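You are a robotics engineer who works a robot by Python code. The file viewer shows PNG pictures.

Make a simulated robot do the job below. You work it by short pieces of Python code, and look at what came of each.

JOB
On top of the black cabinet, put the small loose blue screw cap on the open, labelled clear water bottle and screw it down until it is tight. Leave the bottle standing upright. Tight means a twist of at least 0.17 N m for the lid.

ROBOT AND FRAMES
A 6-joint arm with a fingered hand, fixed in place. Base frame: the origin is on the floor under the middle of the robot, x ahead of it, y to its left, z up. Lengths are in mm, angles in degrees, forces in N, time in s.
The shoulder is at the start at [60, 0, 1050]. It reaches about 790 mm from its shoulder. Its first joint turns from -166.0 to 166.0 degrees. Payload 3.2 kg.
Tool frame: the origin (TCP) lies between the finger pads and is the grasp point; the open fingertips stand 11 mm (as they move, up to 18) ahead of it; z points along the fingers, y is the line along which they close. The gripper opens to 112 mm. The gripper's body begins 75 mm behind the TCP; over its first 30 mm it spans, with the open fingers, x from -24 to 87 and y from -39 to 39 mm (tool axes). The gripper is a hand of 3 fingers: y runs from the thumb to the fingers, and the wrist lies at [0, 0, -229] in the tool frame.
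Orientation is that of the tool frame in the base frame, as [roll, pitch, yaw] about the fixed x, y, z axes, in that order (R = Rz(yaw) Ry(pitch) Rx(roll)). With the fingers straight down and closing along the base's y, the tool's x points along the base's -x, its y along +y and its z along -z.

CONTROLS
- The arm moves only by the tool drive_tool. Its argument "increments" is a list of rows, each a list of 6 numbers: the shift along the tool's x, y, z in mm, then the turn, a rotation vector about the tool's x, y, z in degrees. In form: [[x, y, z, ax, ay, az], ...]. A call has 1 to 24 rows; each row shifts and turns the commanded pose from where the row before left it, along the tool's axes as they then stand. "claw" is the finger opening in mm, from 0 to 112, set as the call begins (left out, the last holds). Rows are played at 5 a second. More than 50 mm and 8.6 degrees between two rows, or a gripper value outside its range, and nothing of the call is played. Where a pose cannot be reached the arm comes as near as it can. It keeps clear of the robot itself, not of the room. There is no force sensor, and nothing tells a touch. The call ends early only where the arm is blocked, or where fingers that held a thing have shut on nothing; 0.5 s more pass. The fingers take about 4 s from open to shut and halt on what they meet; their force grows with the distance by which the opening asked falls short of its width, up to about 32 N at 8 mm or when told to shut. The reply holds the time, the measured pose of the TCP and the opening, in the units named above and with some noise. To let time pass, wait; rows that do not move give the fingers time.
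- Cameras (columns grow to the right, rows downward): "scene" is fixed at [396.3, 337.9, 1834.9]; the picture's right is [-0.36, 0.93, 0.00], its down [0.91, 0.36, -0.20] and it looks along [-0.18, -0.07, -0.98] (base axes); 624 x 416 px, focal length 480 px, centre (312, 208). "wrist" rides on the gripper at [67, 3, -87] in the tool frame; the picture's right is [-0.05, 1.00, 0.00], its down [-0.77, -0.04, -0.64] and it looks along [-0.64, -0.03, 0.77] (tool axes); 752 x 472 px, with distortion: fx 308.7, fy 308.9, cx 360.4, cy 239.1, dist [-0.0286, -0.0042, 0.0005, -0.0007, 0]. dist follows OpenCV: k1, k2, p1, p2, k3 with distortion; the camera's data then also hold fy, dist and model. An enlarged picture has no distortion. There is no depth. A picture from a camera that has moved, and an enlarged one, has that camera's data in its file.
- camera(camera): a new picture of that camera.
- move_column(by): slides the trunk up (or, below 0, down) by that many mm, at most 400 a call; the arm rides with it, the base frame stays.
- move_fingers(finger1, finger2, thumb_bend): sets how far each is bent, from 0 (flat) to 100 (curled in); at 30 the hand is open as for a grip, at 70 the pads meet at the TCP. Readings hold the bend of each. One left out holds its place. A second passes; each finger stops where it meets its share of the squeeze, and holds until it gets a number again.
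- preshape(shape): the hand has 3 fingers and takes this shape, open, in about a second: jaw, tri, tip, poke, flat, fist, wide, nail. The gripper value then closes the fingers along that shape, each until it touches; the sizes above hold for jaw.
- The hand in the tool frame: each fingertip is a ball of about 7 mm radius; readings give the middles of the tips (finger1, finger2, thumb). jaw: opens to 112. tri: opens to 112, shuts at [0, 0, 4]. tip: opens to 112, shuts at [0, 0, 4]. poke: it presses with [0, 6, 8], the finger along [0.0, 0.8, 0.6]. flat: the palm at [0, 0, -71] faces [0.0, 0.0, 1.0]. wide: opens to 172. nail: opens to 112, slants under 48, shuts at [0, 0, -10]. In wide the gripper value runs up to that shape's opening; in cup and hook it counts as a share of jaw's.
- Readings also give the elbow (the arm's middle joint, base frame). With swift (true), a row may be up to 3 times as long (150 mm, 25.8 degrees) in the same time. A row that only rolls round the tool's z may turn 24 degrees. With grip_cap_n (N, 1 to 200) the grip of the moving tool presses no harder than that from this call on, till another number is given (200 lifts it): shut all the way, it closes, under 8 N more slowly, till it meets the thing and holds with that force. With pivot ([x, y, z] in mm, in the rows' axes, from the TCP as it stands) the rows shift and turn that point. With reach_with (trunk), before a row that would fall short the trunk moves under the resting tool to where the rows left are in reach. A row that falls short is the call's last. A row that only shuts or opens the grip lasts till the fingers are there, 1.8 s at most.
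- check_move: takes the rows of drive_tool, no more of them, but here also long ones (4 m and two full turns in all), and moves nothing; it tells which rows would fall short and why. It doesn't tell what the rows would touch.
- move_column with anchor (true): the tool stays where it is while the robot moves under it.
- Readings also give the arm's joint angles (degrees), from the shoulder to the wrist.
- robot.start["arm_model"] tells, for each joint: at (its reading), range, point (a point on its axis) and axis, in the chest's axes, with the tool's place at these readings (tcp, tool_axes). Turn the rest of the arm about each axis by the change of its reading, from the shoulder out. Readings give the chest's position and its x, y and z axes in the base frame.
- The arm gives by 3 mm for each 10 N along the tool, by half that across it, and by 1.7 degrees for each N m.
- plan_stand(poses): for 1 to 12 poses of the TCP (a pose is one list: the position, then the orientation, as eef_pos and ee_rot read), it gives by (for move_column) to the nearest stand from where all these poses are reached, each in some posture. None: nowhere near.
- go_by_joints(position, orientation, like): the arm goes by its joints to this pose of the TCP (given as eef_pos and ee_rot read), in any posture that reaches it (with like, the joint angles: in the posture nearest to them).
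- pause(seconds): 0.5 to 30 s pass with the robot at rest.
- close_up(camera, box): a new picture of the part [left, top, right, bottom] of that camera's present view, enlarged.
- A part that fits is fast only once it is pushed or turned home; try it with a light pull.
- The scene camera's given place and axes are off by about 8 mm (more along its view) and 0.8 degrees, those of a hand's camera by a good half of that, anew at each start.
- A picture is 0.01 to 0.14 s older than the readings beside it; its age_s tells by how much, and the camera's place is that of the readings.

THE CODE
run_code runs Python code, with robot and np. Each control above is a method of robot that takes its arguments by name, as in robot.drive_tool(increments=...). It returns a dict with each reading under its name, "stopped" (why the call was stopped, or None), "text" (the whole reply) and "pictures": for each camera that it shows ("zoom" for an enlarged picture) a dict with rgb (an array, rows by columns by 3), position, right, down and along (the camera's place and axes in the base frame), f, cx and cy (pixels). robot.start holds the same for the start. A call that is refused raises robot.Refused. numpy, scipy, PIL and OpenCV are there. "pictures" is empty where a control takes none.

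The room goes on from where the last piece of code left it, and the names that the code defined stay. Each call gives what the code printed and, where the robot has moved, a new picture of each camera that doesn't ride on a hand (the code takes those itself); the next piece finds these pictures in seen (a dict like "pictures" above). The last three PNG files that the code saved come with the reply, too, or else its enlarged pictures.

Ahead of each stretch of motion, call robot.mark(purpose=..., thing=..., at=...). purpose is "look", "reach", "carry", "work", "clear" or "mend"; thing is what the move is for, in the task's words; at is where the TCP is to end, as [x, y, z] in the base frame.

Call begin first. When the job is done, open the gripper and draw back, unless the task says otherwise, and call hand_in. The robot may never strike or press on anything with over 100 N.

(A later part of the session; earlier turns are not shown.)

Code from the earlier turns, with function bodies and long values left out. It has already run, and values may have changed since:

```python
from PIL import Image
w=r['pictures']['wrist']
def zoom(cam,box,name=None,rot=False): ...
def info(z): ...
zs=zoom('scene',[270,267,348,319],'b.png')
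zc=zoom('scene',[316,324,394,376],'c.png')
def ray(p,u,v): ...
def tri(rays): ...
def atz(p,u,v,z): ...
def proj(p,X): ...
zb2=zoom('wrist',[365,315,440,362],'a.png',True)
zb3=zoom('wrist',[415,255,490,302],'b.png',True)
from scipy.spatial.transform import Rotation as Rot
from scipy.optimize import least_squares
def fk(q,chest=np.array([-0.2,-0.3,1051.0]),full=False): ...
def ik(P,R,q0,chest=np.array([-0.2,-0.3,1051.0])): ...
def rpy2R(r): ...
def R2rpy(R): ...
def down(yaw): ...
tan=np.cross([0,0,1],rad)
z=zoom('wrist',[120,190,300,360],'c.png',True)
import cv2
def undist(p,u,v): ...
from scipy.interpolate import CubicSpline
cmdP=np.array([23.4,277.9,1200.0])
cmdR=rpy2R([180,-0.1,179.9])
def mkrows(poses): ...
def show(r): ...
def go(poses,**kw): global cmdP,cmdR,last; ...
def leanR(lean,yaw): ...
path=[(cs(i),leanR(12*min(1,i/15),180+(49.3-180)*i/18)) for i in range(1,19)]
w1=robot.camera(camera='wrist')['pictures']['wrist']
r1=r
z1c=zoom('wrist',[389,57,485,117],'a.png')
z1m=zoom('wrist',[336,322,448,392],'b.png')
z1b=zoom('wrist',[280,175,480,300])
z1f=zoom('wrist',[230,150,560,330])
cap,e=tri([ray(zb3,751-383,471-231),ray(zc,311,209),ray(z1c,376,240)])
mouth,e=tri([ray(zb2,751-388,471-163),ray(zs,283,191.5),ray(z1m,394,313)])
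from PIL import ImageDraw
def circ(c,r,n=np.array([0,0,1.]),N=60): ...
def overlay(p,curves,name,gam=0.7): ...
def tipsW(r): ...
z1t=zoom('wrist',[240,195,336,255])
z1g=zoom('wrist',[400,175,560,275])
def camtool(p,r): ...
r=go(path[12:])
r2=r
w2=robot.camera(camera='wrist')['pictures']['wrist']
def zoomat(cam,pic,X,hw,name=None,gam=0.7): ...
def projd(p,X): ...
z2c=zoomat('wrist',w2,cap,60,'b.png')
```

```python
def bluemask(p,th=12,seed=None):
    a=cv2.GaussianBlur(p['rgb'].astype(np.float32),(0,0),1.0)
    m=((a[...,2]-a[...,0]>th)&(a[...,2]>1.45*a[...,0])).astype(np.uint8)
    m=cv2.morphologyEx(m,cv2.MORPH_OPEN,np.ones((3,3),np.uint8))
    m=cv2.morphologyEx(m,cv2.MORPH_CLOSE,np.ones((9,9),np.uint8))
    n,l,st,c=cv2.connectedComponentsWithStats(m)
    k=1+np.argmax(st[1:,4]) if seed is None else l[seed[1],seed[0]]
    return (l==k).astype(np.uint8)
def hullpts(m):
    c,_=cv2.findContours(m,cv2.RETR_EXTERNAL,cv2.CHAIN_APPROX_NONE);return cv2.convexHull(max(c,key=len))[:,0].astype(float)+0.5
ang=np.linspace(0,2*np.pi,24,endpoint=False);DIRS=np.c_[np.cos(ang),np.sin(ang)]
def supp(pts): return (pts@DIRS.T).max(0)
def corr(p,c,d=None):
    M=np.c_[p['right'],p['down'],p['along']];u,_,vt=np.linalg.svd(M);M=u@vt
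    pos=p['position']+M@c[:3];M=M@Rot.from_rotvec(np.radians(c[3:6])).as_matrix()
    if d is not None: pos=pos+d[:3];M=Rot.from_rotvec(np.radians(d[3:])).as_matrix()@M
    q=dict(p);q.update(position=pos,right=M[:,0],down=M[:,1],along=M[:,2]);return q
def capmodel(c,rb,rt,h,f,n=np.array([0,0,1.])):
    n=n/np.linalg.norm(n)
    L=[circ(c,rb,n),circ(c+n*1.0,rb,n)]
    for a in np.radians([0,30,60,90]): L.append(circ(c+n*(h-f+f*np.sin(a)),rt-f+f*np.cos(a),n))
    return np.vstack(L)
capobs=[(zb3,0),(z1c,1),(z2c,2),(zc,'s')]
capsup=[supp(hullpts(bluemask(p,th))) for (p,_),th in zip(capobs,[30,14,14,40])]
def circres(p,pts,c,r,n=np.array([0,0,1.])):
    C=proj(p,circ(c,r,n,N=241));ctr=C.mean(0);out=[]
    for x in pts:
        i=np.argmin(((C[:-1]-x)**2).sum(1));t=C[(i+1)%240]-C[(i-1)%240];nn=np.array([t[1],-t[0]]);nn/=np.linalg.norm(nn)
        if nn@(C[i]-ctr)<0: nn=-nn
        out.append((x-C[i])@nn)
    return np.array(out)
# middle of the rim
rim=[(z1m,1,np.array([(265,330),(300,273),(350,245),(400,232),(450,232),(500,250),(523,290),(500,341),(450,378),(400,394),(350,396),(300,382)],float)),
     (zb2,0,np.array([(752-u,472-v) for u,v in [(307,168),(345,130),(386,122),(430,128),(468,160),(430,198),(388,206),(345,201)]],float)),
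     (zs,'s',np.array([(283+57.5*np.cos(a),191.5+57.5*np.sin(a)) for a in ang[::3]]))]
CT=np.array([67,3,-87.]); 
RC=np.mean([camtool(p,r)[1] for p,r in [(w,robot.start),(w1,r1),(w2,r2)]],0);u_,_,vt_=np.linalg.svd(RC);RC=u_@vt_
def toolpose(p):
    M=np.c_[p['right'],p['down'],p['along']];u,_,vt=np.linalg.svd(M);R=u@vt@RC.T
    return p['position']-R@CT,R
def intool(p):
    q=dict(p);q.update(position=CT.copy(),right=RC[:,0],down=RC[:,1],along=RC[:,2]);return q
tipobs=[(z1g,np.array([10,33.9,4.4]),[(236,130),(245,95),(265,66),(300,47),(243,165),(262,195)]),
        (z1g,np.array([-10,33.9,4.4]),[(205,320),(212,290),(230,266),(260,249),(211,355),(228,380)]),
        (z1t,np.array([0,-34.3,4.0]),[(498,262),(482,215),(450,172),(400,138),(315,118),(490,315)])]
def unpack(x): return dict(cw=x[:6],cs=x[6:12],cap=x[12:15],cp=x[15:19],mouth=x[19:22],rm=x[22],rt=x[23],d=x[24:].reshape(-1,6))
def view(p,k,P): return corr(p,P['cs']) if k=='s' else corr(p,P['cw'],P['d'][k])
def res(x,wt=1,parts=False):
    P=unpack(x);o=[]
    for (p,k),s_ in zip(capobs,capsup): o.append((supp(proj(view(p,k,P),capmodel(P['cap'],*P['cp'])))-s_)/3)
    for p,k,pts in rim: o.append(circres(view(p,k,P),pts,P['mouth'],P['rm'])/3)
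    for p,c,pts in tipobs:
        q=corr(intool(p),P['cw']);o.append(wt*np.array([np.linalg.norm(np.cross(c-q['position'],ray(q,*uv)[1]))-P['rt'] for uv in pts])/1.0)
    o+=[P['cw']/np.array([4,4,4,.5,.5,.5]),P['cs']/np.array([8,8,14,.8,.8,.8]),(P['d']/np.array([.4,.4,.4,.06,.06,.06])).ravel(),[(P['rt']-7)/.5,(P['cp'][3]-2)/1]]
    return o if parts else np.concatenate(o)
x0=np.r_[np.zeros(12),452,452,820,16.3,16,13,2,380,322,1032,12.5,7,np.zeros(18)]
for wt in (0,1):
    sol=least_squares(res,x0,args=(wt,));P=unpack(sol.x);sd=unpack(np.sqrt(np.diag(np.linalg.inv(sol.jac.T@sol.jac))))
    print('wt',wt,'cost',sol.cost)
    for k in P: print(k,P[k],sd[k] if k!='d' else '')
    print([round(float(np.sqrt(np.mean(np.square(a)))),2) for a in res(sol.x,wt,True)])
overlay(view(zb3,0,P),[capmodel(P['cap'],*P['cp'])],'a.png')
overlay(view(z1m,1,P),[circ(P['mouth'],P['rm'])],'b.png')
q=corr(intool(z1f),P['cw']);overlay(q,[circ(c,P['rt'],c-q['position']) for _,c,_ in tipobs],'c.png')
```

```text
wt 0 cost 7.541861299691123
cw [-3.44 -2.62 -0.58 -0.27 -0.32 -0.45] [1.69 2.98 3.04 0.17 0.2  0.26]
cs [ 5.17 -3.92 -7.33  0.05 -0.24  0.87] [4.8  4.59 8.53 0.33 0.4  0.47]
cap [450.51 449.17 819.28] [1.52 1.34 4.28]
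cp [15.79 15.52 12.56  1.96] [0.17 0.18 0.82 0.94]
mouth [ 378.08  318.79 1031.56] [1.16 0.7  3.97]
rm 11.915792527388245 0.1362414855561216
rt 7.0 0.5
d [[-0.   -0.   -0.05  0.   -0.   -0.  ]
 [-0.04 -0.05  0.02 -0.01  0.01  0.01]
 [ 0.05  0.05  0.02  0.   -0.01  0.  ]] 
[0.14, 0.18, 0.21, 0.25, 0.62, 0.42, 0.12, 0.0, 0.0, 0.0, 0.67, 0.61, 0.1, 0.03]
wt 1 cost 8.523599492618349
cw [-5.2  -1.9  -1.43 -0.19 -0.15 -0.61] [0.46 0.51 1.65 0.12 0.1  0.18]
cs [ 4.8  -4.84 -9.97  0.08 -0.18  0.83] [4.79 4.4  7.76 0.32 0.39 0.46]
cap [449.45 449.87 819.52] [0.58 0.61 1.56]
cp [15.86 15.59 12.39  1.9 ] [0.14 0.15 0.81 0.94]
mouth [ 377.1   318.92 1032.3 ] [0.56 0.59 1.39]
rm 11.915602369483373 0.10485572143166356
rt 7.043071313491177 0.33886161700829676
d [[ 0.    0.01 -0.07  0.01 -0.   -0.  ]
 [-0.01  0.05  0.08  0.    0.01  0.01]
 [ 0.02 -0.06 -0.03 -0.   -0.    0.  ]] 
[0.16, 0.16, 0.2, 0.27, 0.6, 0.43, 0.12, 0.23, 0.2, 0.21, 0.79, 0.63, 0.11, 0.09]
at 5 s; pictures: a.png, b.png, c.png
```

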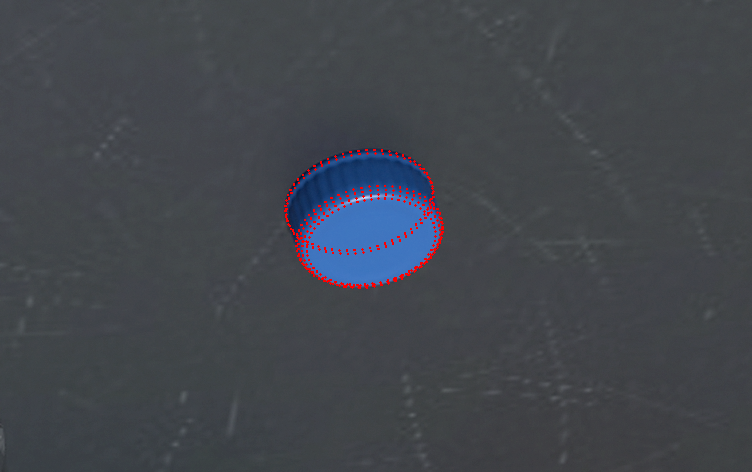

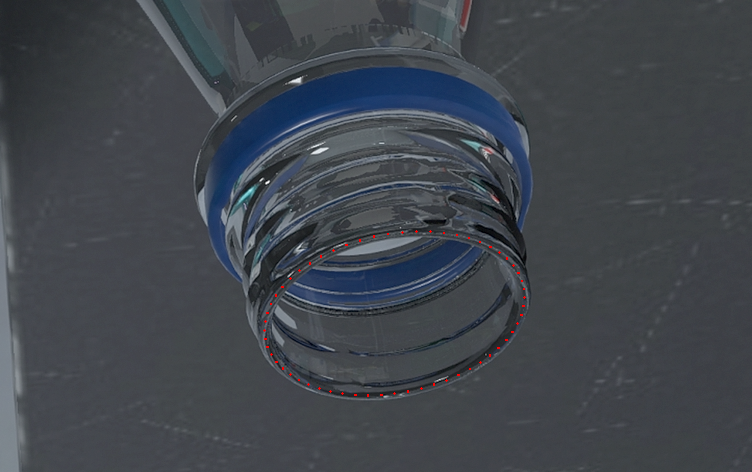

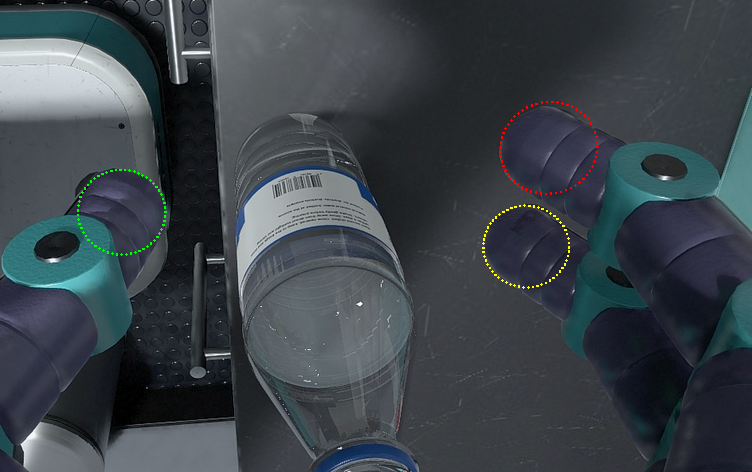

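```python
xs=sol.x.copy()
tp,tR=toolpose(w2);off=tp-cmdP;print(off,np.degrees(Rot.from_matrix(tR@cmdR.T).as_rotvec()))
print(fk(r2['joint angles'])[0]-tp)
G=np.array([0,0.95,4.4])
for lean in (9.3,9.7,10,10.5):
    Rg=leanR(lean,49.3);Pg=P['cap']+[0,0,9.0]-Rg@G
    q,e=ik(Pg,Rg,r2['joint angles']);pts=fk(q,full=True)[2]
    a,b=pts[4],pts[5];d=(b-a)/np.linalg.norm(b-a)
    print(lean,Pg,q,e,'axis to rim',np.linalg.norm(np.cross(circ(P['mouth'],13)-a,d),axis=1).min())
    print(robot.check_move(increments=mkrows([(Pg-off,Rg)]))['text'])
s2=zoom('scene',[260,200,440,400],'a.png');print(s2['f']); pts=np.array(fk(r2['joint angles'],full=True)[2]);print(proj(corr(s2,P['cs']),pts[3:]),(pts[3:]-s2['position'])@s2['along'])
```

```text
[-0.12  0.51  2.6 ] [0.02 0.06 0.  ]
[ 0.24 -0.47 -0.48]
9.3 [448.27 449.95 832.86] [-49.2   76.85   0.    26.37 -22.69  79.79  67.22] 2.1826062164472464e-13 axis to rim 53.06605944053404
every row is in reach
fingertips at the last pose, as now bent (base frame): [[480.0, 437.0, 829.0], [468.0, 422.0, 826.0], [422.0, 474.0, 828.0]]
9.7 [448.25 449.93 832.86] [-49.2   75.6    0.    29.11 -21.85  77.45  68.05] 5.289382745079278e-10 axis to rim 54.664085559195286
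every row is in reach
fingertips at the last pose, as now bent (base frame): [[480.0, 437.0, 829.0], [468.0, 422.0, 826.0], [422.0, 474.0, 828.0]]
10 [448.23 449.91 832.85] [-49.2   74.79   0.    30.88 -21.3   75.88  68.6 ] 2.887069081340567e-11 axis to rim 55.57007787358151
every row is in reach
fingertips at the last pose, as now bent (base frame): [[480.0, 436.0, 829.0], [468.0, 422.0, 826.0], [422.0, 474.0, 828.0]]
10.5 [448.21 449.88 832.85] [-49.2   73.61   0.    33.47 -20.49  73.52  69.42] 2.332969098763893e-12 axis to rim 56.687678178216764
every row is in reach
fingertips at the last pose, as now bent (base frame): [[480.0, 437.0, 830.0], [468.0, 422.0, 826.0], [422.0, 474.0, 828.0]]
997.8
[[138.33 -67.1 ]
 [200.44  40.86]
 [322.2  263.11]
 [324.54 276.18]] [687.45 663.75 684.8  749.45]
at 5 s; pictures: scene, a.png
```

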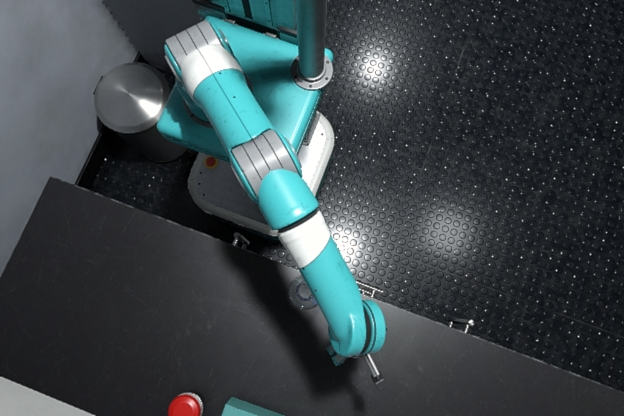

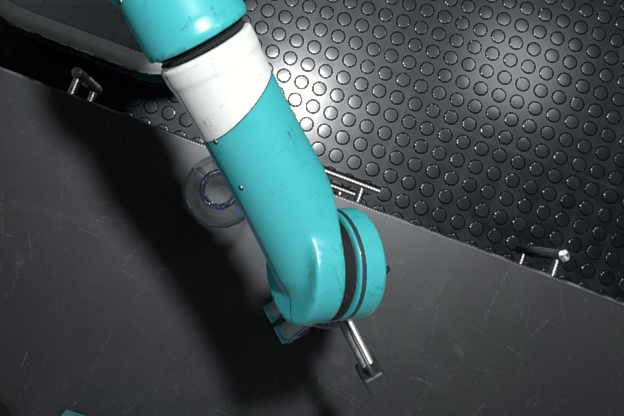

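```python
from scipy.spatial.transform import Slerp
def line(P1,R1,fr):
    sl=Slerp([0,1],Rot.from_matrix([cmdR,R1]));return [(cmdP+(P1-cmdP)*f,sl(f).as_matrix()) for f in fr]
Rg=leanR(10,49.3);Pg=P['cap']+[0,0,9.0]-Rg@G
robot.mark(purpose='reach',thing='blue screw cap',at=Pg.tolist())
r=go(line(Pg-off+[0,0,2.5],Rg,[.22,.47,.7,.86,.96,1]),claw=44);r3=r
w3=robot.camera(camera='wrist')['pictures']['wrist'];overlay(w3,[],'a.png')
tp,tR=toolpose(w3);print(tp,tp-cmdP,tp-Pg)
z3c=zoomat('wrist',corr(w3,P['cw']),P['cap']+[0,0,6],130)
overlay(corr(z3c,P['cw']),[capmodel(P['cap'],*P['cp'])]+[circ(tp+tR@t,7,tp+tR@t-corr(z3c,P['cw'])['position']) for t in np.array(r['fingertips'])],'b.png')
```

```text
{'stopped': None, 't': 6.2, 'eef_pos': [448.0, 451.5, 833.7], 'ee_rot': [-179.8, -10.1, 49.5], 'width': 43.7, 'bend': [54.0, 54.0, 54.0], 'fingertips': [[10.7, 29.1, 4.6], [-9.9, 29.1, 4.4], [-0.4, -28.4, 3.1]], 'joint angles': [-49.2, 74.0, 0.0, 32.2, -20.7, 75.1, 68.7], 'chest position': [0.0, -0.2, 1051.1]}
err [-0.35  2.1   0.94] [0.21 0.09 0.24]
[446.51 450.13 834.25] [-1.84  0.73  1.49] [-1.73  0.22  1.39]
at 6 s; pictures: scene, a.png, b.png
```

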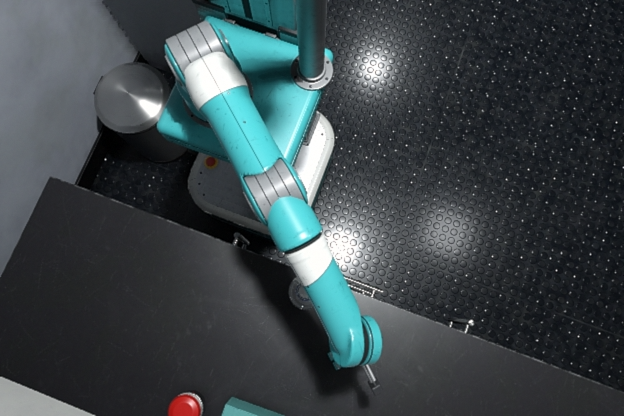

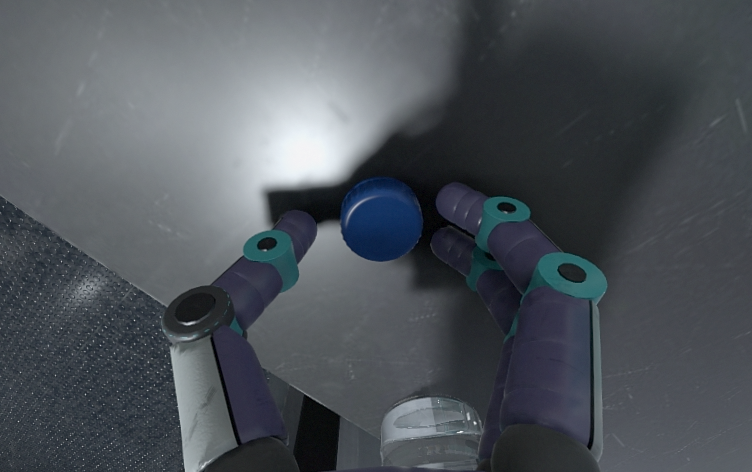

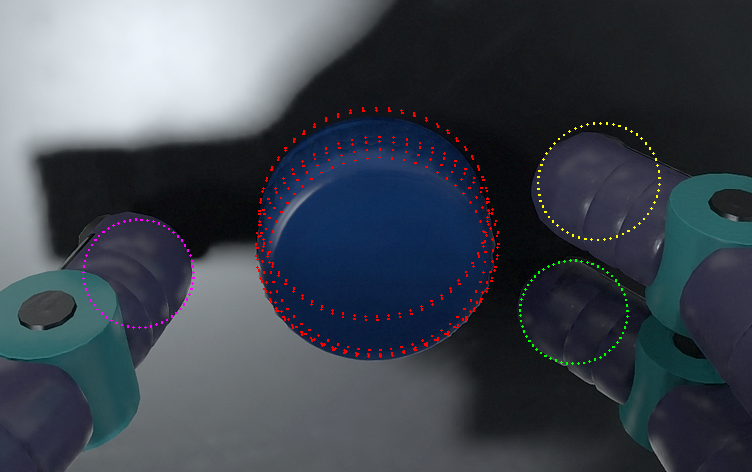

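```python
def fitcap_tool(z,n0,th=14,free_n=False,use=None,c0=(0,1,13)):
    s_=supp(hullpts(bluemask(z,th)));q=corr(intool(z),P['cw'])
    use=np.ones(24,bool) if use is None else use
    def f(x):
        n=n0+(np.r_[x[3:5],0] if free_n else 0)
        return np.r_[(supp(proj(q,capmodel(x[:3],*P['cp'],n)))-s_)[use],x[3:5]*1]
    s=least_squares(f,np.r_[c0,0,0],loss='soft_l1');n=n0+np.r_[s.x[3:5],0];n/=np.linalg.norm(n)
    return s.x[:3],n,s.fun
capobs.append((z3c,3));capsup.append(supp(hullpts(bluemask(z3c,14))))
sol=least_squares(res,np.r_[xs,np.zeros(6)]);xs=sol.x.copy();P=unpack(xs)
for k in P: print(k,P[k])
c,n,f=fitcap_tool(z3c,tR.T@[0,0,1.]);print(c,n,f)
print('base move needed',tR@(c+n*9-G))
overlay(corr(intool(z3c),P['cw']),[capmodel(c,*P['cp'],n)],'b.png')
```

```text
cw [-5.29 -1.97 -2.63 -0.26 -0.16 -0.64]
cs [  4.9   -4.86 -10.98   0.11  -0.18   0.82]
cap [449.22 449.88 820.36]
cp [15.91 15.57 12.23  2.04]
mouth [ 376.91  318.91 1033.13]
rm 11.946990782089964
rt 6.907941223640346
d [[-0.06  0.01 -0.1   0.    0.02  0.  ]
 [-0.02 -0.11 -0.02 -0.01  0.01  0.  ]
 [-0.27 -0.28 -0.14 -0.02  0.02 -0.  ]
 [ 0.36  0.38  0.25  0.01 -0.01  0.  ]]
[-2.02  2.28 14.8 ] [ 0.17 -0.01 -0.98] [ 1.15 -0.01 -0.15  0.15 -0.42 -0.53 -0.43 -0.48 -0.27  0.51  1.02  2.39  0.59 -0.7  -0.51 -0.42 -0.39 -0.32  0.73 -0.37 -0.2   0.53 -0.13  0.21  0.    0.  ]
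base move needed [ 0.85 -0.96 -1.6 ]
at 6 s; pictures: b.png
```

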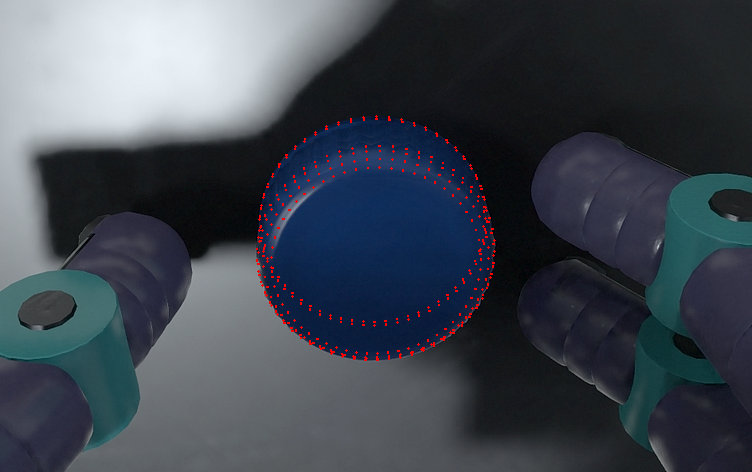

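```python
Pn=cmdP+np.array([0.85,-0.96,-1.5])
r=go([(Pn,cmdR)]*4,claw=0,grip_cap_n=20);r4=r
w4=robot.camera(camera='wrist')['pictures']['wrist'];overlay(w4,[],'a.png')
tp,tR=toolpose(w4);print(tp,tp-cmdP)
HB=[270,150,494,290]
z4c=zoom('wrist',HB)
c,n,f=fitcap_tool(z4c,tR.T@[0,0,1.]);print(c,n,f)
overlay(corr(intool(z4c),P['cw']),[capmodel(c,*P['cp'],n)[::3]],'b.png')
```

```text
{'stopped': None, 't': 7.4, 'eef_pos': [448.9, 449.5, 834.0], 'ee_rot': [180.0, -10.3, 49.4], 'width': 28.6, 'bend': [61.0, 59.0, 60.0], 'fingertips': [[9.1, 20.2, 3.6], [-10.5, 21.5, 3.3], [-0.1, -22.7, 4.3]], 'joint angles': [-49.1, 74.2, 0.0, 31.8, -21.0, 75.2, 68.6], 'chest position': [-0.2, -0.6, 1051.1]}
err [-0.3   1.06  2.74] [ 0.23 -0.19  0.1 ]
[449.06 449.86 834.81] [-0.14  1.43  3.55]
[ 35.49  -1.25 -44.47] [ 0.18 -0.   -0.98] [-43.19 -31.3   -0.24  36.39  62.37 110.06 177.06  92.96  29.4  -11.86 -31.56 -31.19 -11.46 -20.01  -0.65  53.99 124.04 117.69 115.91  82.19   2.35 -57.86
 -93.42 -80.15   0.     0.  ]
at 7 s; pictures: scene, a.png, b.png
```

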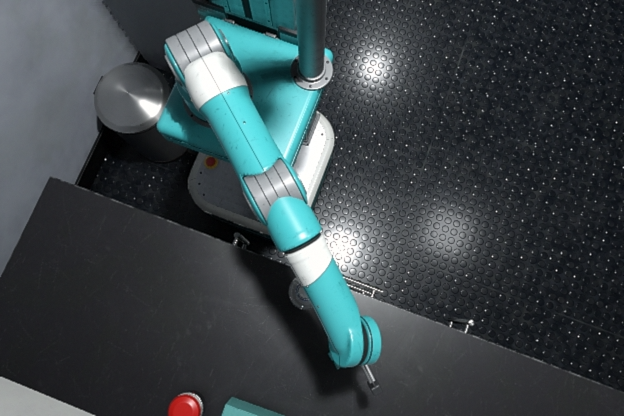

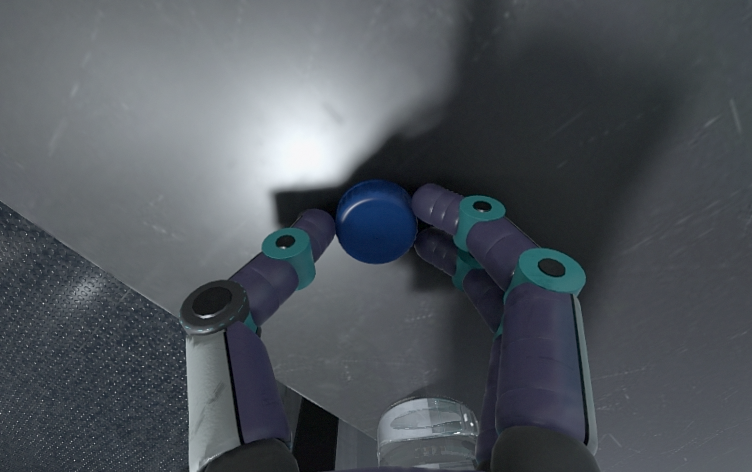

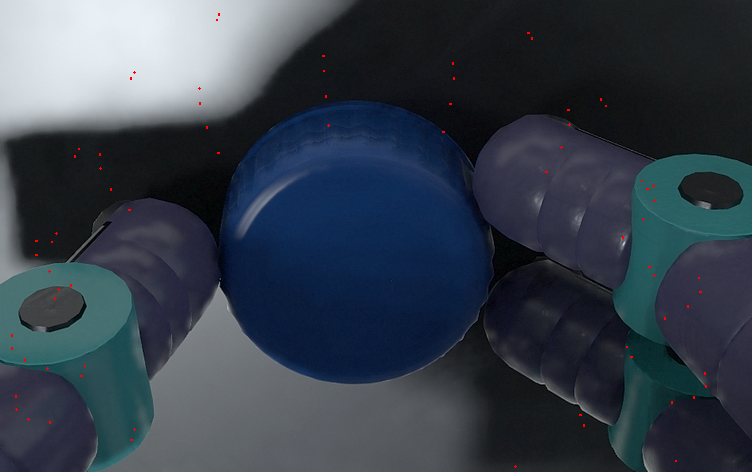

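```python
def bluemask(p,th=12,seed=None):
    a=cv2.GaussianBlur(p['rgb'].astype(np.float32),(0,0),1.0)
    m=((a[...,2]-a[...,0]>th)&(a[...,2]>1.45*a[...,0])&(a[...,1]>1.15*a[...,0])&(a[...,2]>1.22*a[...,1])).astype(np.uint8)
    m=cv2.morphologyEx(m,cv2.MORPH_OPEN,np.ones((7,7),np.uint8))
    n,l,st,c=cv2.connectedComponentsWithStats(m)
    k=1+np.argmax(st[1:,4]) if seed is None else l[seed[1],seed[0]]
    return (l==k).astype(np.uint8)
c4,n4,f=fitcap_tool(z4c,tR.T@[0,0,1.]);print(c4,n4,f)
print(fitcap_tool(z4c,tR.T@[0,0,1.],free_n=True))
print('cap in base',tp+tR@c4)
overlay(corr(intool(z4c),P['cw']),[capmodel(c4,*P['cp'],n4)[::3]],'b.png')
def Rz(a): return Rot.from_euler('z',a,degrees=True).as_matrix()
q=[-45,33,0,67,-28,95,-160]
for th in range(240,-130,-20):
    R=Rz(th)@Rg;q,e=ik(P['mouth']+[0,0,-5]-R@c4,R,q);print(th,q,round(e,2))
```

```text
[-2.91  0.37 14.36] [ 0.18 -0.   -0.98] [ 2.83 -0.01  0.25 -0.16 -1.11 -0.76 -0.37 -1.31 -0.74  0.35  1.13  3.38  2.94  0.65 -0.33 -0.52 -0.58 -0.78 -0.64 -0.55 -0.14  0.17  0.52  7.39  0.    0.  ]
(array([-3.08,  0.37, 14.36]), array([ 0.22,  0.  , -0.98]), array([ 3.  , -0.18, -0.06, -0.24, -0.82, -0.28,  0.22, -0.87, -0.67, -0.01,  0.63,  3.07,  2.89,  0.31, -0.67, -0.68, -0.38, -0.37, -0.13, -0.18, -0.1 ,
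       -0.09,  0.01,  7.3 ,  0.04,  0.  ]))
cap in base [449.11 449.39 820.16]
240 [ -49.51   37.09    0.     59.98  -42.56  106.72 -183.03] 0.0
220 [ -48.44   40.01    0.     54.73  -43.91  113.57 -168.12] 0.0
200 [ -47.05   42.17    0.     50.77  -43.97  118.72 -152.54] 0.0
180 [ -45.48   43.13    0.     48.97  -42.2   121.09 -135.37] 0.0
160 [ -43.89   42.67    0.     49.84  -38.38  120.01 -116.21] 0.0
140 [-42.42  40.89   0.    53.11 -33.11 115.81 -95.43] 0.0
120 [-41.22  38.2    0.    58.01 -27.43 109.49 -73.79] 0.0
100 [-40.43  35.01   0.    63.65 -22.26 102.11 -51.78] 0.0
80 [-40.18  31.74   0.    69.29 -18.24  94.51 -29.49] 0.0
60 [-40.53  28.71   0.    74.38 -15.83  87.39  -6.79] 0.0
40 [-41.51  26.22   0.    78.45 -15.36  81.4   16.49] 0.0
20 [-43.01  24.52   0.    81.17 -16.93  77.2   40.28] 0.0
0 [-44.85  23.81   0.    82.31 -20.28  75.36  64.12] 0.0
-20 [-46.74  24.15   0.    81.77 -24.73  76.18  87.21] 0.0
-40 [-48.39  25.51   0.    79.59 -29.43  79.51 108.72] 0.0
-60 [-49.57  27.75   0.    75.97 -33.74  84.89 128.24] 0.0
-80 [-50.15  30.62   0.    71.2  -37.39  91.65 145.82] 0.0
-100 [-50.11  33.84   0.    65.7  -40.34  99.16 161.87] 0.0
-120 [-49.51  37.09   0.    59.98 -42.56 106.72 176.97] 0.0
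at 7 s; pictures: b.png
```

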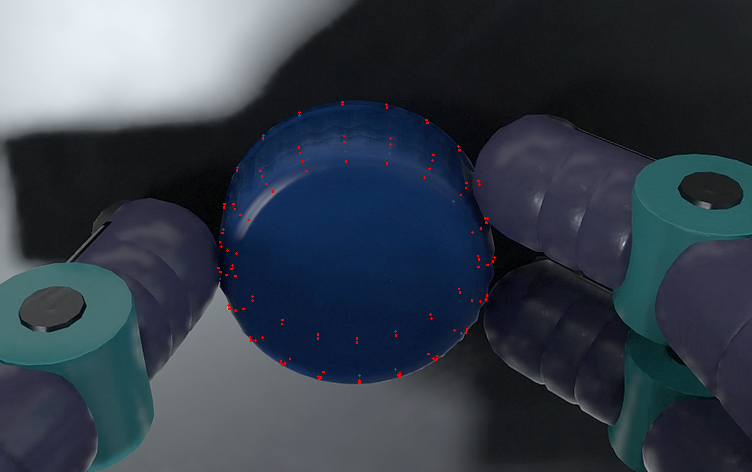

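```python
off=np.array([-0.4,0.5,2.2])
Rh=Rz(214)@Rg;Ph=P['mouth']+[0,0,22]-Rh@c4-off
cs=CubicSpline([0,4,10,17,23,28],np.array([cmdP,cmdP+[-5,-4,35],[425,432,965],[402,402,1062],[382,346,1084],Ph]),bc_type=((1,np.array([0,0,4.])),(1,np.array([0,0,-3.]))))
dth=np.r_[0,4,np.ones(25)*8.2,5];ths=np.cumsum(dth)*214/dth.sum()
path=[(cs(i+1),Rz(ths[i])@Rg) for i in range(28)]
q=r4['joint angles']
for p,R in path:
    q,e=ik(p+off,R,q);print(p,q,round(e,1),round(float(np.linalg.norm((p+R@[87,0,-75]-P['mouth'])[:2]))),round(float((p+R@[87,0,-75])[2])))
```

```text
[448.86 448.12 836.52] [-49.1   73.73   0.    31.85 -21.32  76.    68.45] 0.0 220 925
[447.88 447.26 844.21] [-48.83  72.36   0.    33.05 -20.59  76.24  63.81] 0.0 219 933
[446.31 445.99 854.18] [-48.28  70.95   0.    33.85 -19.32  77.31  54.14] 0.0 217 943
[444.2  444.44 866.26] [-47.78  69.67   0.    33.91 -18.54  79.43  44.26] 0.0 215 955
[441.6  442.72 880.26] [-47.32  68.64   0.    33.   -18.38  82.72  34.18] 0.0 211 969
[438.63 440.85 895.8 ] [-46.93  68.06   0.    30.83 -18.96  87.32  23.87] 0.0 206 985
[435.37 438.84 912.47] [-46.61  68.31   0.    26.68 -20.55  93.67  13.15] 0.0 200 1001
[431.94 436.7  929.84] [-46.35  72.57   0.    13.9  -25.57 106.58   0.11] 0.1 193 1019
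[428.45 434.42 947.49] [-46.15  70.79   0.    13.9  -26.48 109.93  -9.55] 3.0 185 1036
[425. 432. 965.] [-46.01  69.04   0.    13.9  -27.62 113.27 -19.17] 6.5 177 1054
[421.68 429.43 981.99] [-45.92  67.34   0.    13.9  -28.98 116.56 -28.77] 10.4 168 1071
[418.45 426.56 998.23] [-45.88  65.72   0.    13.9  -30.58 119.82 -38.39] 14.4 159 1087
[ 415.27  423.23 1013.55] [-45.89  64.18   0.    13.9  -32.43 123.07 -48.08] 18.5 149 1103
[ 412.09  419.27 1027.77] [-45.93  62.74   0.    13.9  -34.58 126.36 -57.9 ] 22.2 138 1117
[ 408.85  414.53 1040.71] [-46.    61.41   0.    13.9  -37.06 129.72 -67.93] 25.3 126 1130
[ 405.5   408.82 1052.18] [-46.1   60.2    0.    13.9  -39.94 133.21 -78.22] 27.6 113 1141
[ 402.  402. 1062.] [-46.21  59.13   0.    13.9  -43.27 136.91 -88.89] 28.7 100 1151
[ 398.32  393.97 1070.03] [ -46.33   58.21    0.     13.9   -47.14  140.87 -100.02] 28.5 86 1159
[ 394.58  384.98 1076.27] [ -46.47   57.45    0.     13.9   -51.53  145.08 -111.62] 27.0 73 1165
[ 390.93  375.36 1080.76] [ -46.61   56.85    0.     13.89  -56.44  149.51 -123.7 ] 24.2 62 1170
[ 387.51  365.44 1083.52] [ -46.75   56.43    0.     13.89  -61.83  154.12 -136.22] 20.4 54 1172
[ 384.49  355.54 1084.59] [ -46.89   56.17    0.     13.88  -67.63  158.88 -149.15] 15.7 51 1174
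[ 382.  346. 1084.] [ -47.03   56.1     0.     13.87  -73.77  163.76 -162.42] 10.3 52 1173
[ 380.16  337.16 1081.87] [ -47.15   56.21    0.     13.86  -80.16  168.73 -175.95] 4.3 57 1171
[ 378.9   329.48 1078.65] [ -47.29   51.47    0.     24.27  -65.4   150.99 -168.17] 0.0 62 1168
[ 378.13  323.41 1074.84] [ -47.5    46.14    0.     35.69  -55.83  137.06 -165.31] 0.0 68 1164
[ 377.75  319.42 1070.98] [ -47.81   43.18    0.     42.19  -52.    129.69 -168.1 ] 0.0 72 1160
[ 377.64  317.99 1067.57] [ -48.05   41.79    0.     45.54  -50.15  125.72 -170.23] 0.0 73 1157
at 7 s; pictures: none, as the robot has not moved
```

```python
TH0=210
Rh=Rz(TH0)@Rg;Ph=P['mouth']+[0,0,20]-Rh@c4-off
cs=CubicSpline([0,4,10,17,23,28],np.array([cmdP,cmdP+[-6,-4,35],[415,430,960],[385,395,1058],[377,343,1080],Ph]),bc_type=((1,np.array([0,0,4.])),(1,np.array([0,0,-3.]))))
dth=np.r_[0,4,np.ones(25)*8.2,5];ths=np.cumsum(dth)*TH0/dth.sum()
l0=-tan*np.radians(10);l1=Rz(TH0)@l0
sm=lambda t:(lambda u:u*u*(3-2*u))(np.clip(t,0,1))
path=[(cs(i+1),Rot.from_rotvec(l0+(l1-l0)*sm((i+1-14)/14)).as_matrix()@down(49.3+ths[i])) for i in range(28)]
q=r4['joint angles']
for p,R in path:
    q,e=ik(p+off,R,q);print(p,q,round(e,1),round(float(np.linalg.norm((p-P['mouth'])[:2]))))
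rows=np.array(mkrows(path));print(np.linalg.norm(rows[:,3:],axis=1))
print(robot.check_move(increments=mkrows(path[1::2]))['text'])
```

```text
[448.85 448.13 836.6 ] [-49.1   73.72   0.    31.85 -21.33  76.01  68.45] 0.0 148
[447.76 447.29 844.41] [-49.13  72.25   0.    33.25 -21.36  76.09  64.53] 0.0 147
[445.89 446.02 854.4 ] [-49.19  70.27   0.    35.24 -21.37  76.08  56.55] 0.0 145
[443.2  444.44 866.26] [-49.29  67.96   0.    37.5  -21.41  76.14  48.59] 0.0 142
[439.68 442.64 879.68] [-49.45  65.44   0.    39.83 -21.52  76.38  40.63] 0.0 139
[435.47 440.62 894.37] [-49.65  62.81   0.    42.05 -21.74  76.88  32.62] 0.0 135
[430.73 438.36 910.04] [-49.88  60.17   0.    44.05 -22.06  77.68  24.54] 0.0 131
[425.62 435.85 926.4 ] [-50.13  57.56   0.    45.79 -22.5   78.78  16.36] 0.0 127
[420.33 433.07 943.15] [-50.38  55.03   0.    47.21 -23.05  80.16   8.07] 0.0 122
[415. 430. 960.] [-50.62  52.62   0.    48.32 -23.69  81.8   -0.33] 0.0 117
[409.8  426.61 976.66] [-50.83  50.35   0.    49.14 -24.4   83.63  -8.84] 0.0 113
[404.79 422.83 992.87] [-51.    48.21   0.    49.75 -25.16  85.56 -17.45] 0.0 108
[ 400.06  418.57 1008.36] [-51.12  46.17   0.    50.28 -25.93  87.49 -26.13] 0.0 102
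[ 395.65  413.74 1022.88] [-51.16  44.19   0.    50.84 -26.65  89.31 -34.85] 0.0 97
[ 391.62  408.26 1036.17] [-51.16  42.6    0.    50.88 -27.66  91.67 -43.86] 0.0 91
[ 388.05  402.04 1047.96] [-51.11  41.63   0.    50.   -29.25  95.1  -53.37] 0.0 84
[ 385.  395. 1058.] [-51.    41.14   0.    48.56 -31.29  99.22 -63.32] 0.0 77
[ 382.5   387.11 1066.08] [-50.81  41.     0.    46.88 -33.67 103.72 -73.63] 0.0 68
[ 380.54  378.56 1072.26] [-50.55  41.12   0.    45.16 -36.29 108.36 -84.23] 0.0 60
[ 379.05  369.62 1076.63] [-50.23  41.41   0.    43.56 -39.07 112.94 -95.01] 0.0 51
[ 378.    360.54 1079.31] [ -49.87   41.77    0.     42.25  -41.87  117.23 -105.84] 0.0 42
[ 377.33  351.58 1080.4 ] [ -49.49   42.13    0.     41.37  -44.54  121.   -116.53] 0.0 33
[ 377.  343. 1080.] [ -49.09   42.4     0.     41.05  -46.87  124.02 -126.88] 0.0 24
[ 376.95  335.08 1078.27] [ -48.7    42.53    0.     41.32  -48.67  126.1  -136.7 ] 0.0 16
[ 377.09  328.21 1075.57] [ -48.34   42.55    0.     42.05  -49.86  127.26 -145.9 ] 0.0 9
[ 377.31  322.79 1072.28] [ -48.05   42.49    0.     43.05  -50.45  127.6  -154.47] 0.0 4
[ 377.52  319.24 1068.82] [ -47.85   42.37    0.     44.15  -50.45  127.2  -162.45] 0.0 1
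[ 377.61  317.97 1065.57] [ -47.78   42.21    0.     45.22  -49.88  126.16 -166.72] 0.0 1
[0.   3.93 8.05 8.05 8.05 8.05 8.05 8.05 8.05 8.05 8.05 8.05 8.05 8.05 8.06 8.1  8.16 8.23 8.29 8.33 8.35 8.35 8.33 8.29 8.23 8.16 8.1  4.92]
every row is in reach
fingertips at the last pose, as now bent (base frame): [[356.0, 312.0, 1065.0], [357.0, 332.0, 1061.0], [399.0, 314.0, 1063.0]]
at 7 s; pictures: scene
```

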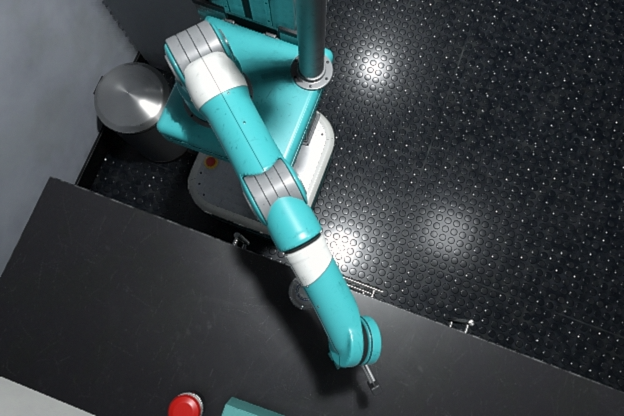

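```python
robot.mark(purpose='carry',thing='blue screw cap',at=(Ph-[0,0,26]).tolist())
r=go(path[:22]);r5=r
w5=robot.camera(camera='wrist')['pictures']['wrist'];overlay(w5,[],'a.png')
tp,tR=toolpose(w5);print(tp,tp-cmdP)
z5c=zoom('wrist',HB)
overlay(corr(intool(z5c),P['cw']),[capmodel(c4,*P['cp'],n4)[::3]],'b.png')
z5m=zoomat('wrist',corr(w5,P['cw']),P['mouth']-[0,0,8],90)
overlay(corr(z5m,P['cw']),[circ(P['mouth'],P['rm'])],'c.png')
```

```text
{'stopped': None, 't': 12.3, 'eef_pos': [376.7, 352.2, 1080.9], 'ee_rot': [-176.9, -0.7, -146.0], 'width': 26.0, 'bend': [63.0, 62.0, 61.0], 'fingertips': [[9.4, 18.0, 2.6], [-9.6, 17.8, 4.1], [0.2, -20.1, 2.5]], 'joint angles': [-49.5, 42.2, 0.0, 41.4, -44.5, 121.2, -116.5], 'chest position': [-0.1, -0.1, 1051.1]}
err [-0.63  0.62  0.5 ] [ 0.02  0.28 -0.15]
[ 375.9   351.09 1080.9 ] [-1.43 -0.49  0.5 ]
at 12 s; pictures: scene, a.png, b.png, c.png
```

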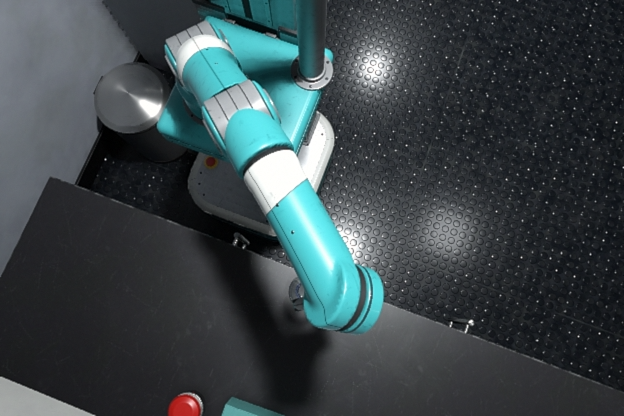

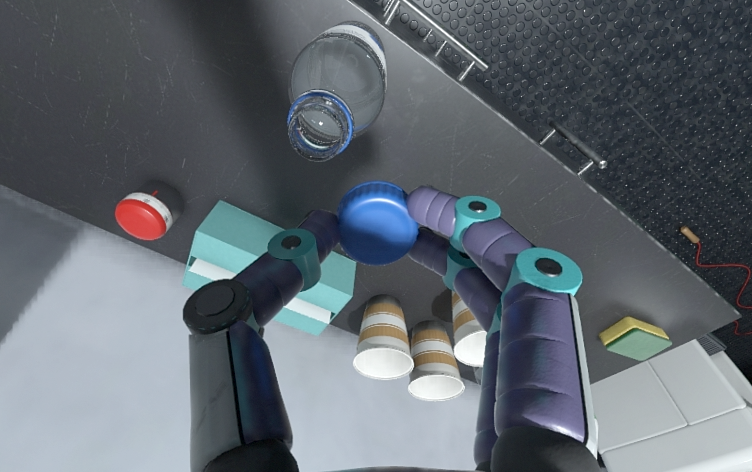

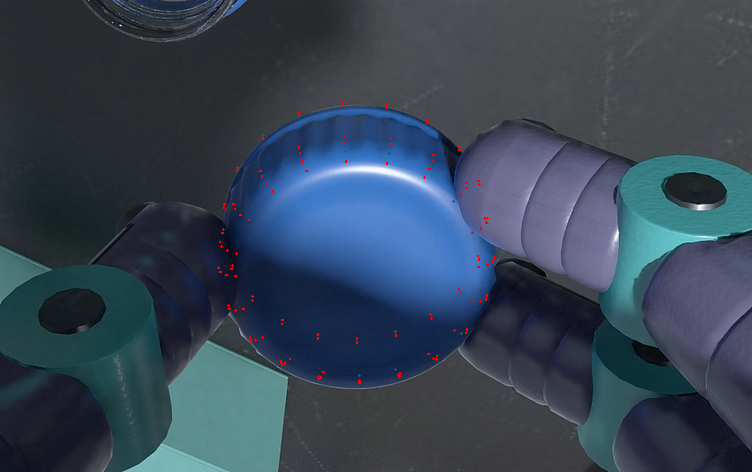

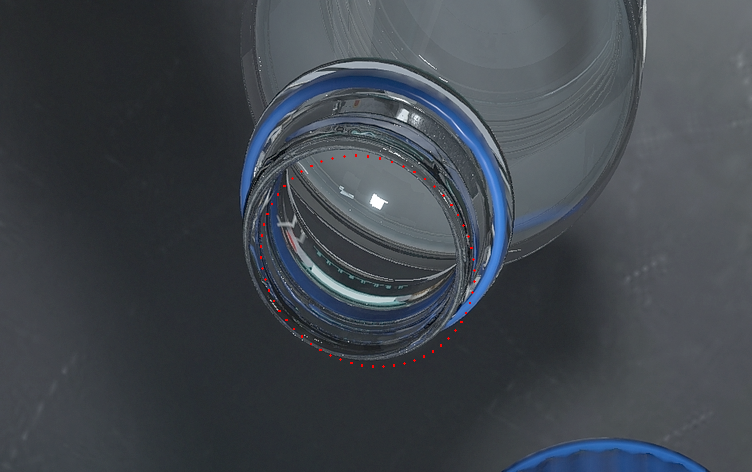

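```python
HB2=[302,174,454,270]
z5d=zoom('wrist',HB2)
im=Image.fromarray((255*(z5d['rgb']/255.)**0.6).astype(np.uint8)).resize((1504,944),Image.BICUBIC);im.save('a.png')
z5n=zoom('wrist',[260,87,380,163]);overlay(z5n,[],'b.png')
print(z5d['position'],z5n['position'],w5['position'])
```

```text
[ 316.6  320.9 1168.3] [ 316.6  320.9 1168.3] [ 316.6  320.9 1168.3]
at 12 s; pictures: a.png, b.png
```

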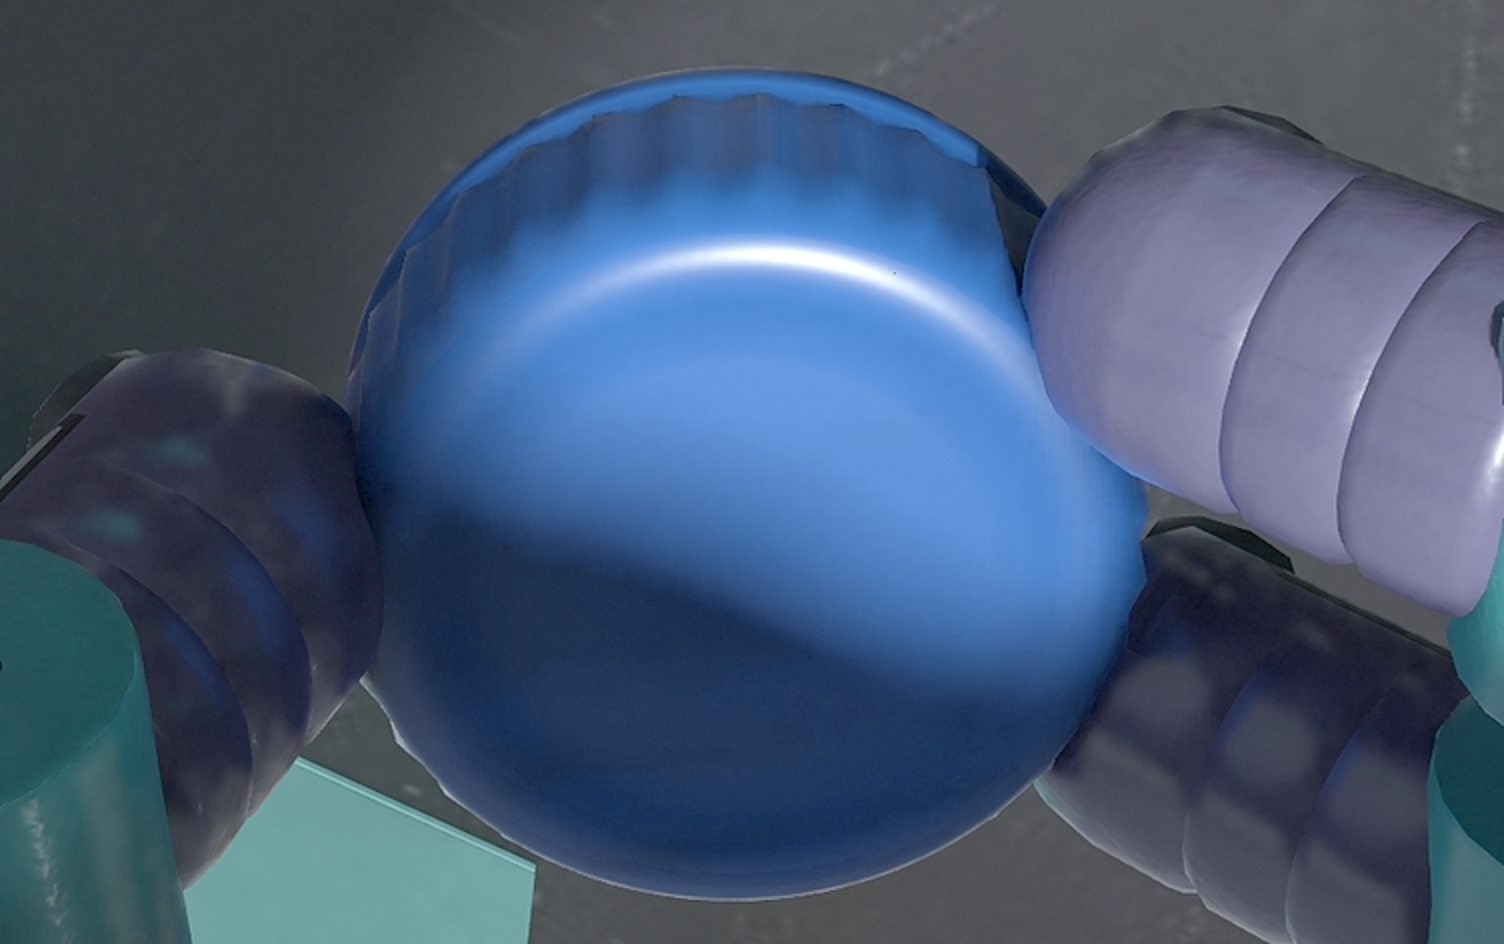

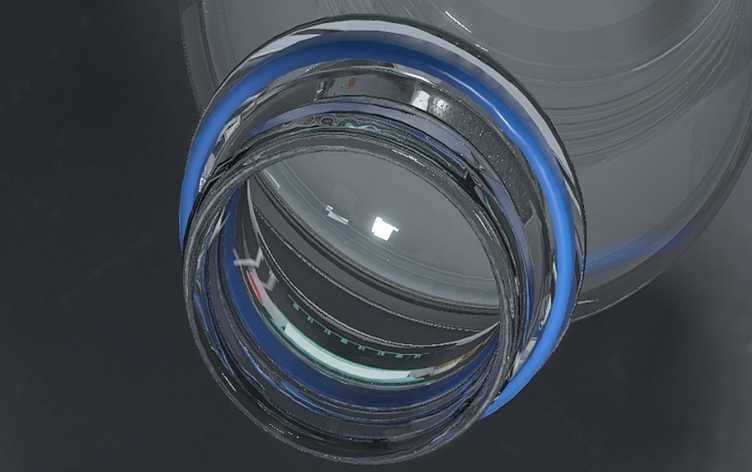

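```python
from scipy.spatial import ConvexHull
def hullres(uv,pts):
    eq=ConvexHull(uv).equations;return (np.array(pts,float)@eq[:,:2].T+eq[:,2]).max(1)
def fitcap_pts(z,pts,c0,n0,wn=30):
    q=corr(intool(z),P['cw'])
    f=lambda x:np.r_[hullres(proj(q,capmodel(x[:3],*P['cp'],n0+np.r_[x[3:5],0])),pts),x[3:5]*wn]
    s=least_squares(f,np.r_[c0,0,0]);n=n0+np.r_[s.x[3:5],0];return s.x[:3],n/np.linalg.norm(n),s.fun
e5=np.array([(347,385),(366,305),(405,235),(460,172),(540,115),(640,77),(730,67),(820,77),(900,102),(980,145),(1040,200),(1146,515),(1144,580),(362,682),(398,742),(445,793),(505,838),(600,880),(735,901),(850,885),(950,843),(1035,780)])/2
for wn in (1000,30,3):
    c5,n5,f=fitcap_pts(z5d,e5,c4,n4,wn);print(c5,n5,np.degrees(np.arccos(n5@n4)),c5+6*n5,f)
rim.append((z5n,4,np.array([(190,285),(210,215),(260,166),(335,144),(420,163),(485,222),(513,305),(497,378),(445,434),(365,458),(280,440),(215,375)],float)))
sol=least_squares(res,np.r_[xs,np.zeros(6)]);P5=unpack(sol.x)
for k in P5: print(k,P5[k])
def fitmouth_tool(z,pts,up,c0):
    q=corr(intool(z),P['cw']);s=least_squares(lambda x:circres(q,pts,x,P['rm'],up),c0);return s.x,s.fun
m,f=fitmouth_tool(z5n,rim[-1][2],tR.T@[0,0,1.],tR.T@(P['mouth']-tp));print(m,f)
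print('mouth: cam',tp+tR@m,'cmd',cmdP+tR@m,'eef',np.array(r5['eef_pos'])+tR@m,'fk',fk(r5['joint angles'])[0]+tR@m)
a=np.hstack([z4c['rgb'][80:400,200:520],z5c['rgb'][80:400,200:520]]).astype(float);a[:,:320]*=2.2
Image.fromarray(np.clip(255*(a/255)**.7,0,255).astype(np.uint8)).resize((1280,640),Image.BICUBIC).save('a.png')
```

```text
[-2.85  0.42 13.3 ] [ 0.18 -0.   -0.98] 0.002481036101841082 [-1.78  0.41  7.39] [-0.76  0.26 -0.44 -0.27  0.35  0.77  0.18 -0.84 -0.97  0.1   0.48  0.08  1.36  0.75  0.51  0.1   0.01 -0.39  0.25  0.01 -0.75 -0.89 -0.03 -0.03]
[-2.78  0.45 13.26] [ 0.17 -0.01 -0.99] 0.6137932412298716 [-1.77  0.41  7.34] [-0.65  0.29 -0.47 -0.28  0.38  0.89  0.32 -0.73 -0.94 -0.01  0.21  0.25  1.29  0.44  0.31  0.03  0.07 -0.2   0.43  0.09 -0.78 -1.01 -0.29 -0.15]
[-2.76  0.45 13.25] [ 0.17 -0.01 -0.99] 0.7747473709151859 [-1.77  0.41  7.33] [-0.64  0.28 -0.48 -0.28  0.39  0.93  0.37 -0.69 -0.93 -0.04  0.14  0.26  1.26  0.37  0.26  0.02  0.09 -0.15  0.48  0.13 -0.78 -1.04 -0.04 -0.02]
cw [-4.91 -1.85 -1.6  -0.21 -0.21 -0.53]
cs [  4.4   -5.4  -10.46   0.09  -0.19   0.84]
cap [449.28 449.26 819.67]
cp [15.89 15.56 12.16  1.99]
mouth [ 376.83  318.24 1032.27]
rm 11.959832600806394
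rt 6.966540165169491
d [[-0.11 -0.07 -0.15  0.01  0.04 -0.  ]
 [-0.21 -0.17  0.03 -0.03  0.04  0.  ]
 [-0.17 -0.37 -0.12 -0.03  0.01 -0.  ]
 [ 0.52  0.28  0.28  0.01 -0.02  0.01]
 [-0.02  0.33 -0.04  0.02  0.01  0.01]]
[ 17.89 -25.64  49.2 ] [ 1.3  -2.07 -4.3  -1.69  3.07  4.18  2.16 -2.44 -5.22 -2.03  4.98  3.59]
mouth: cam [ 376.4   317.27 1033.42] cmd [ 377.83  317.76 1032.92] eef [ 377.2   318.38 1033.43] fk [ 376.52  318.32 1034.41]
at 12 s; pictures: a.png
```

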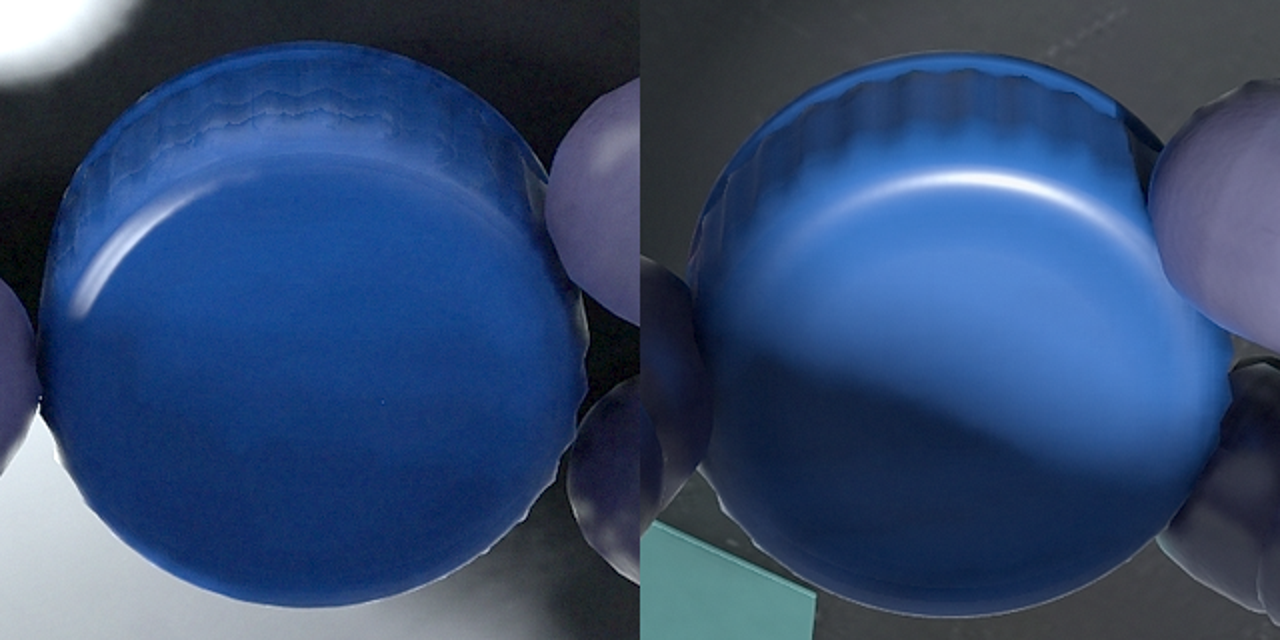

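```python
c5,n5,f=fitcap_pts(z5d,e5,c4,n4,30)
overlay(corr(intool(z5n),P['cw']),[circ(m,P['rm'],tR.T@[0,0,1.])],'c.png')
def align(R,n):
    a=R@n;v=np.cross(a,[0,0,1.]);return Rot.from_rotvec(v/np.linalg.norm(v)*np.arcsin(np.linalg.norm(v))).as_matrix()@R
Rl=align(Rg,n5)
M=np.array([377.7,317.9,1031.8])
Rh2=Rz(TH0)@Rl;Ph2=M+[0,0,18]-Rh2@c5
dP=Ph2-path[-1][0];dR=Rot.from_matrix(Rh2@path[-1][1].T).as_rotvec();print(dP,np.degrees(dR))
p2=[(p+dP*(i+1)/6,Rot.from_rotvec(dR*(i+1)/6).as_matrix()@R) for i,(p,R) in enumerate(path[22:])]
r=go(p2);r6=r
w6=robot.camera(camera='wrist')['pictures']['wrist'];overlay(w6,[],'a.png')
tp,tR=toolpose(w6);print(tp,tp-cmdP)
z6=zoom('wrist',[250,110,505,270])
up=tR.T@[0,0,1.]
overlay(corr(intool(z6),P['cw']),[circ(cmdR.T@(M-cmdP),P['rm'],up),capmodel(c5,*P['cp'],n5)[::4]],'b.png')
```

```text
[ 0.35 -0.64 -2.23] [ 0.26 -0.43  0.  ]
{'stopped': None, 't': 14.0, 'eef_pos': [377.4, 317.4, 1064.4], 'ee_rot': [-179.7, -9.4, -100.6], 'width': 26.0, 'bend': [63.0, 62.0, 61.0], 'fingertips': [[9.4, 18.0, 2.6], [-9.6, 17.8, 4.1], [0.2, -20.1, 2.5]], 'joint angles': [-47.7, 40.8, 0.0, 48.3, -47.5, 122.4, -164.5], 'chest position': [-0.1, -0.4, 1051.1]}
err [-0.56  0.07  1.06] [0.28 0.03 0.15]
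[ 376.92  316.72 1065.09] [-1.03 -0.61  1.75]
at 14 s; pictures: scene, c.png, a.png, b.png
```

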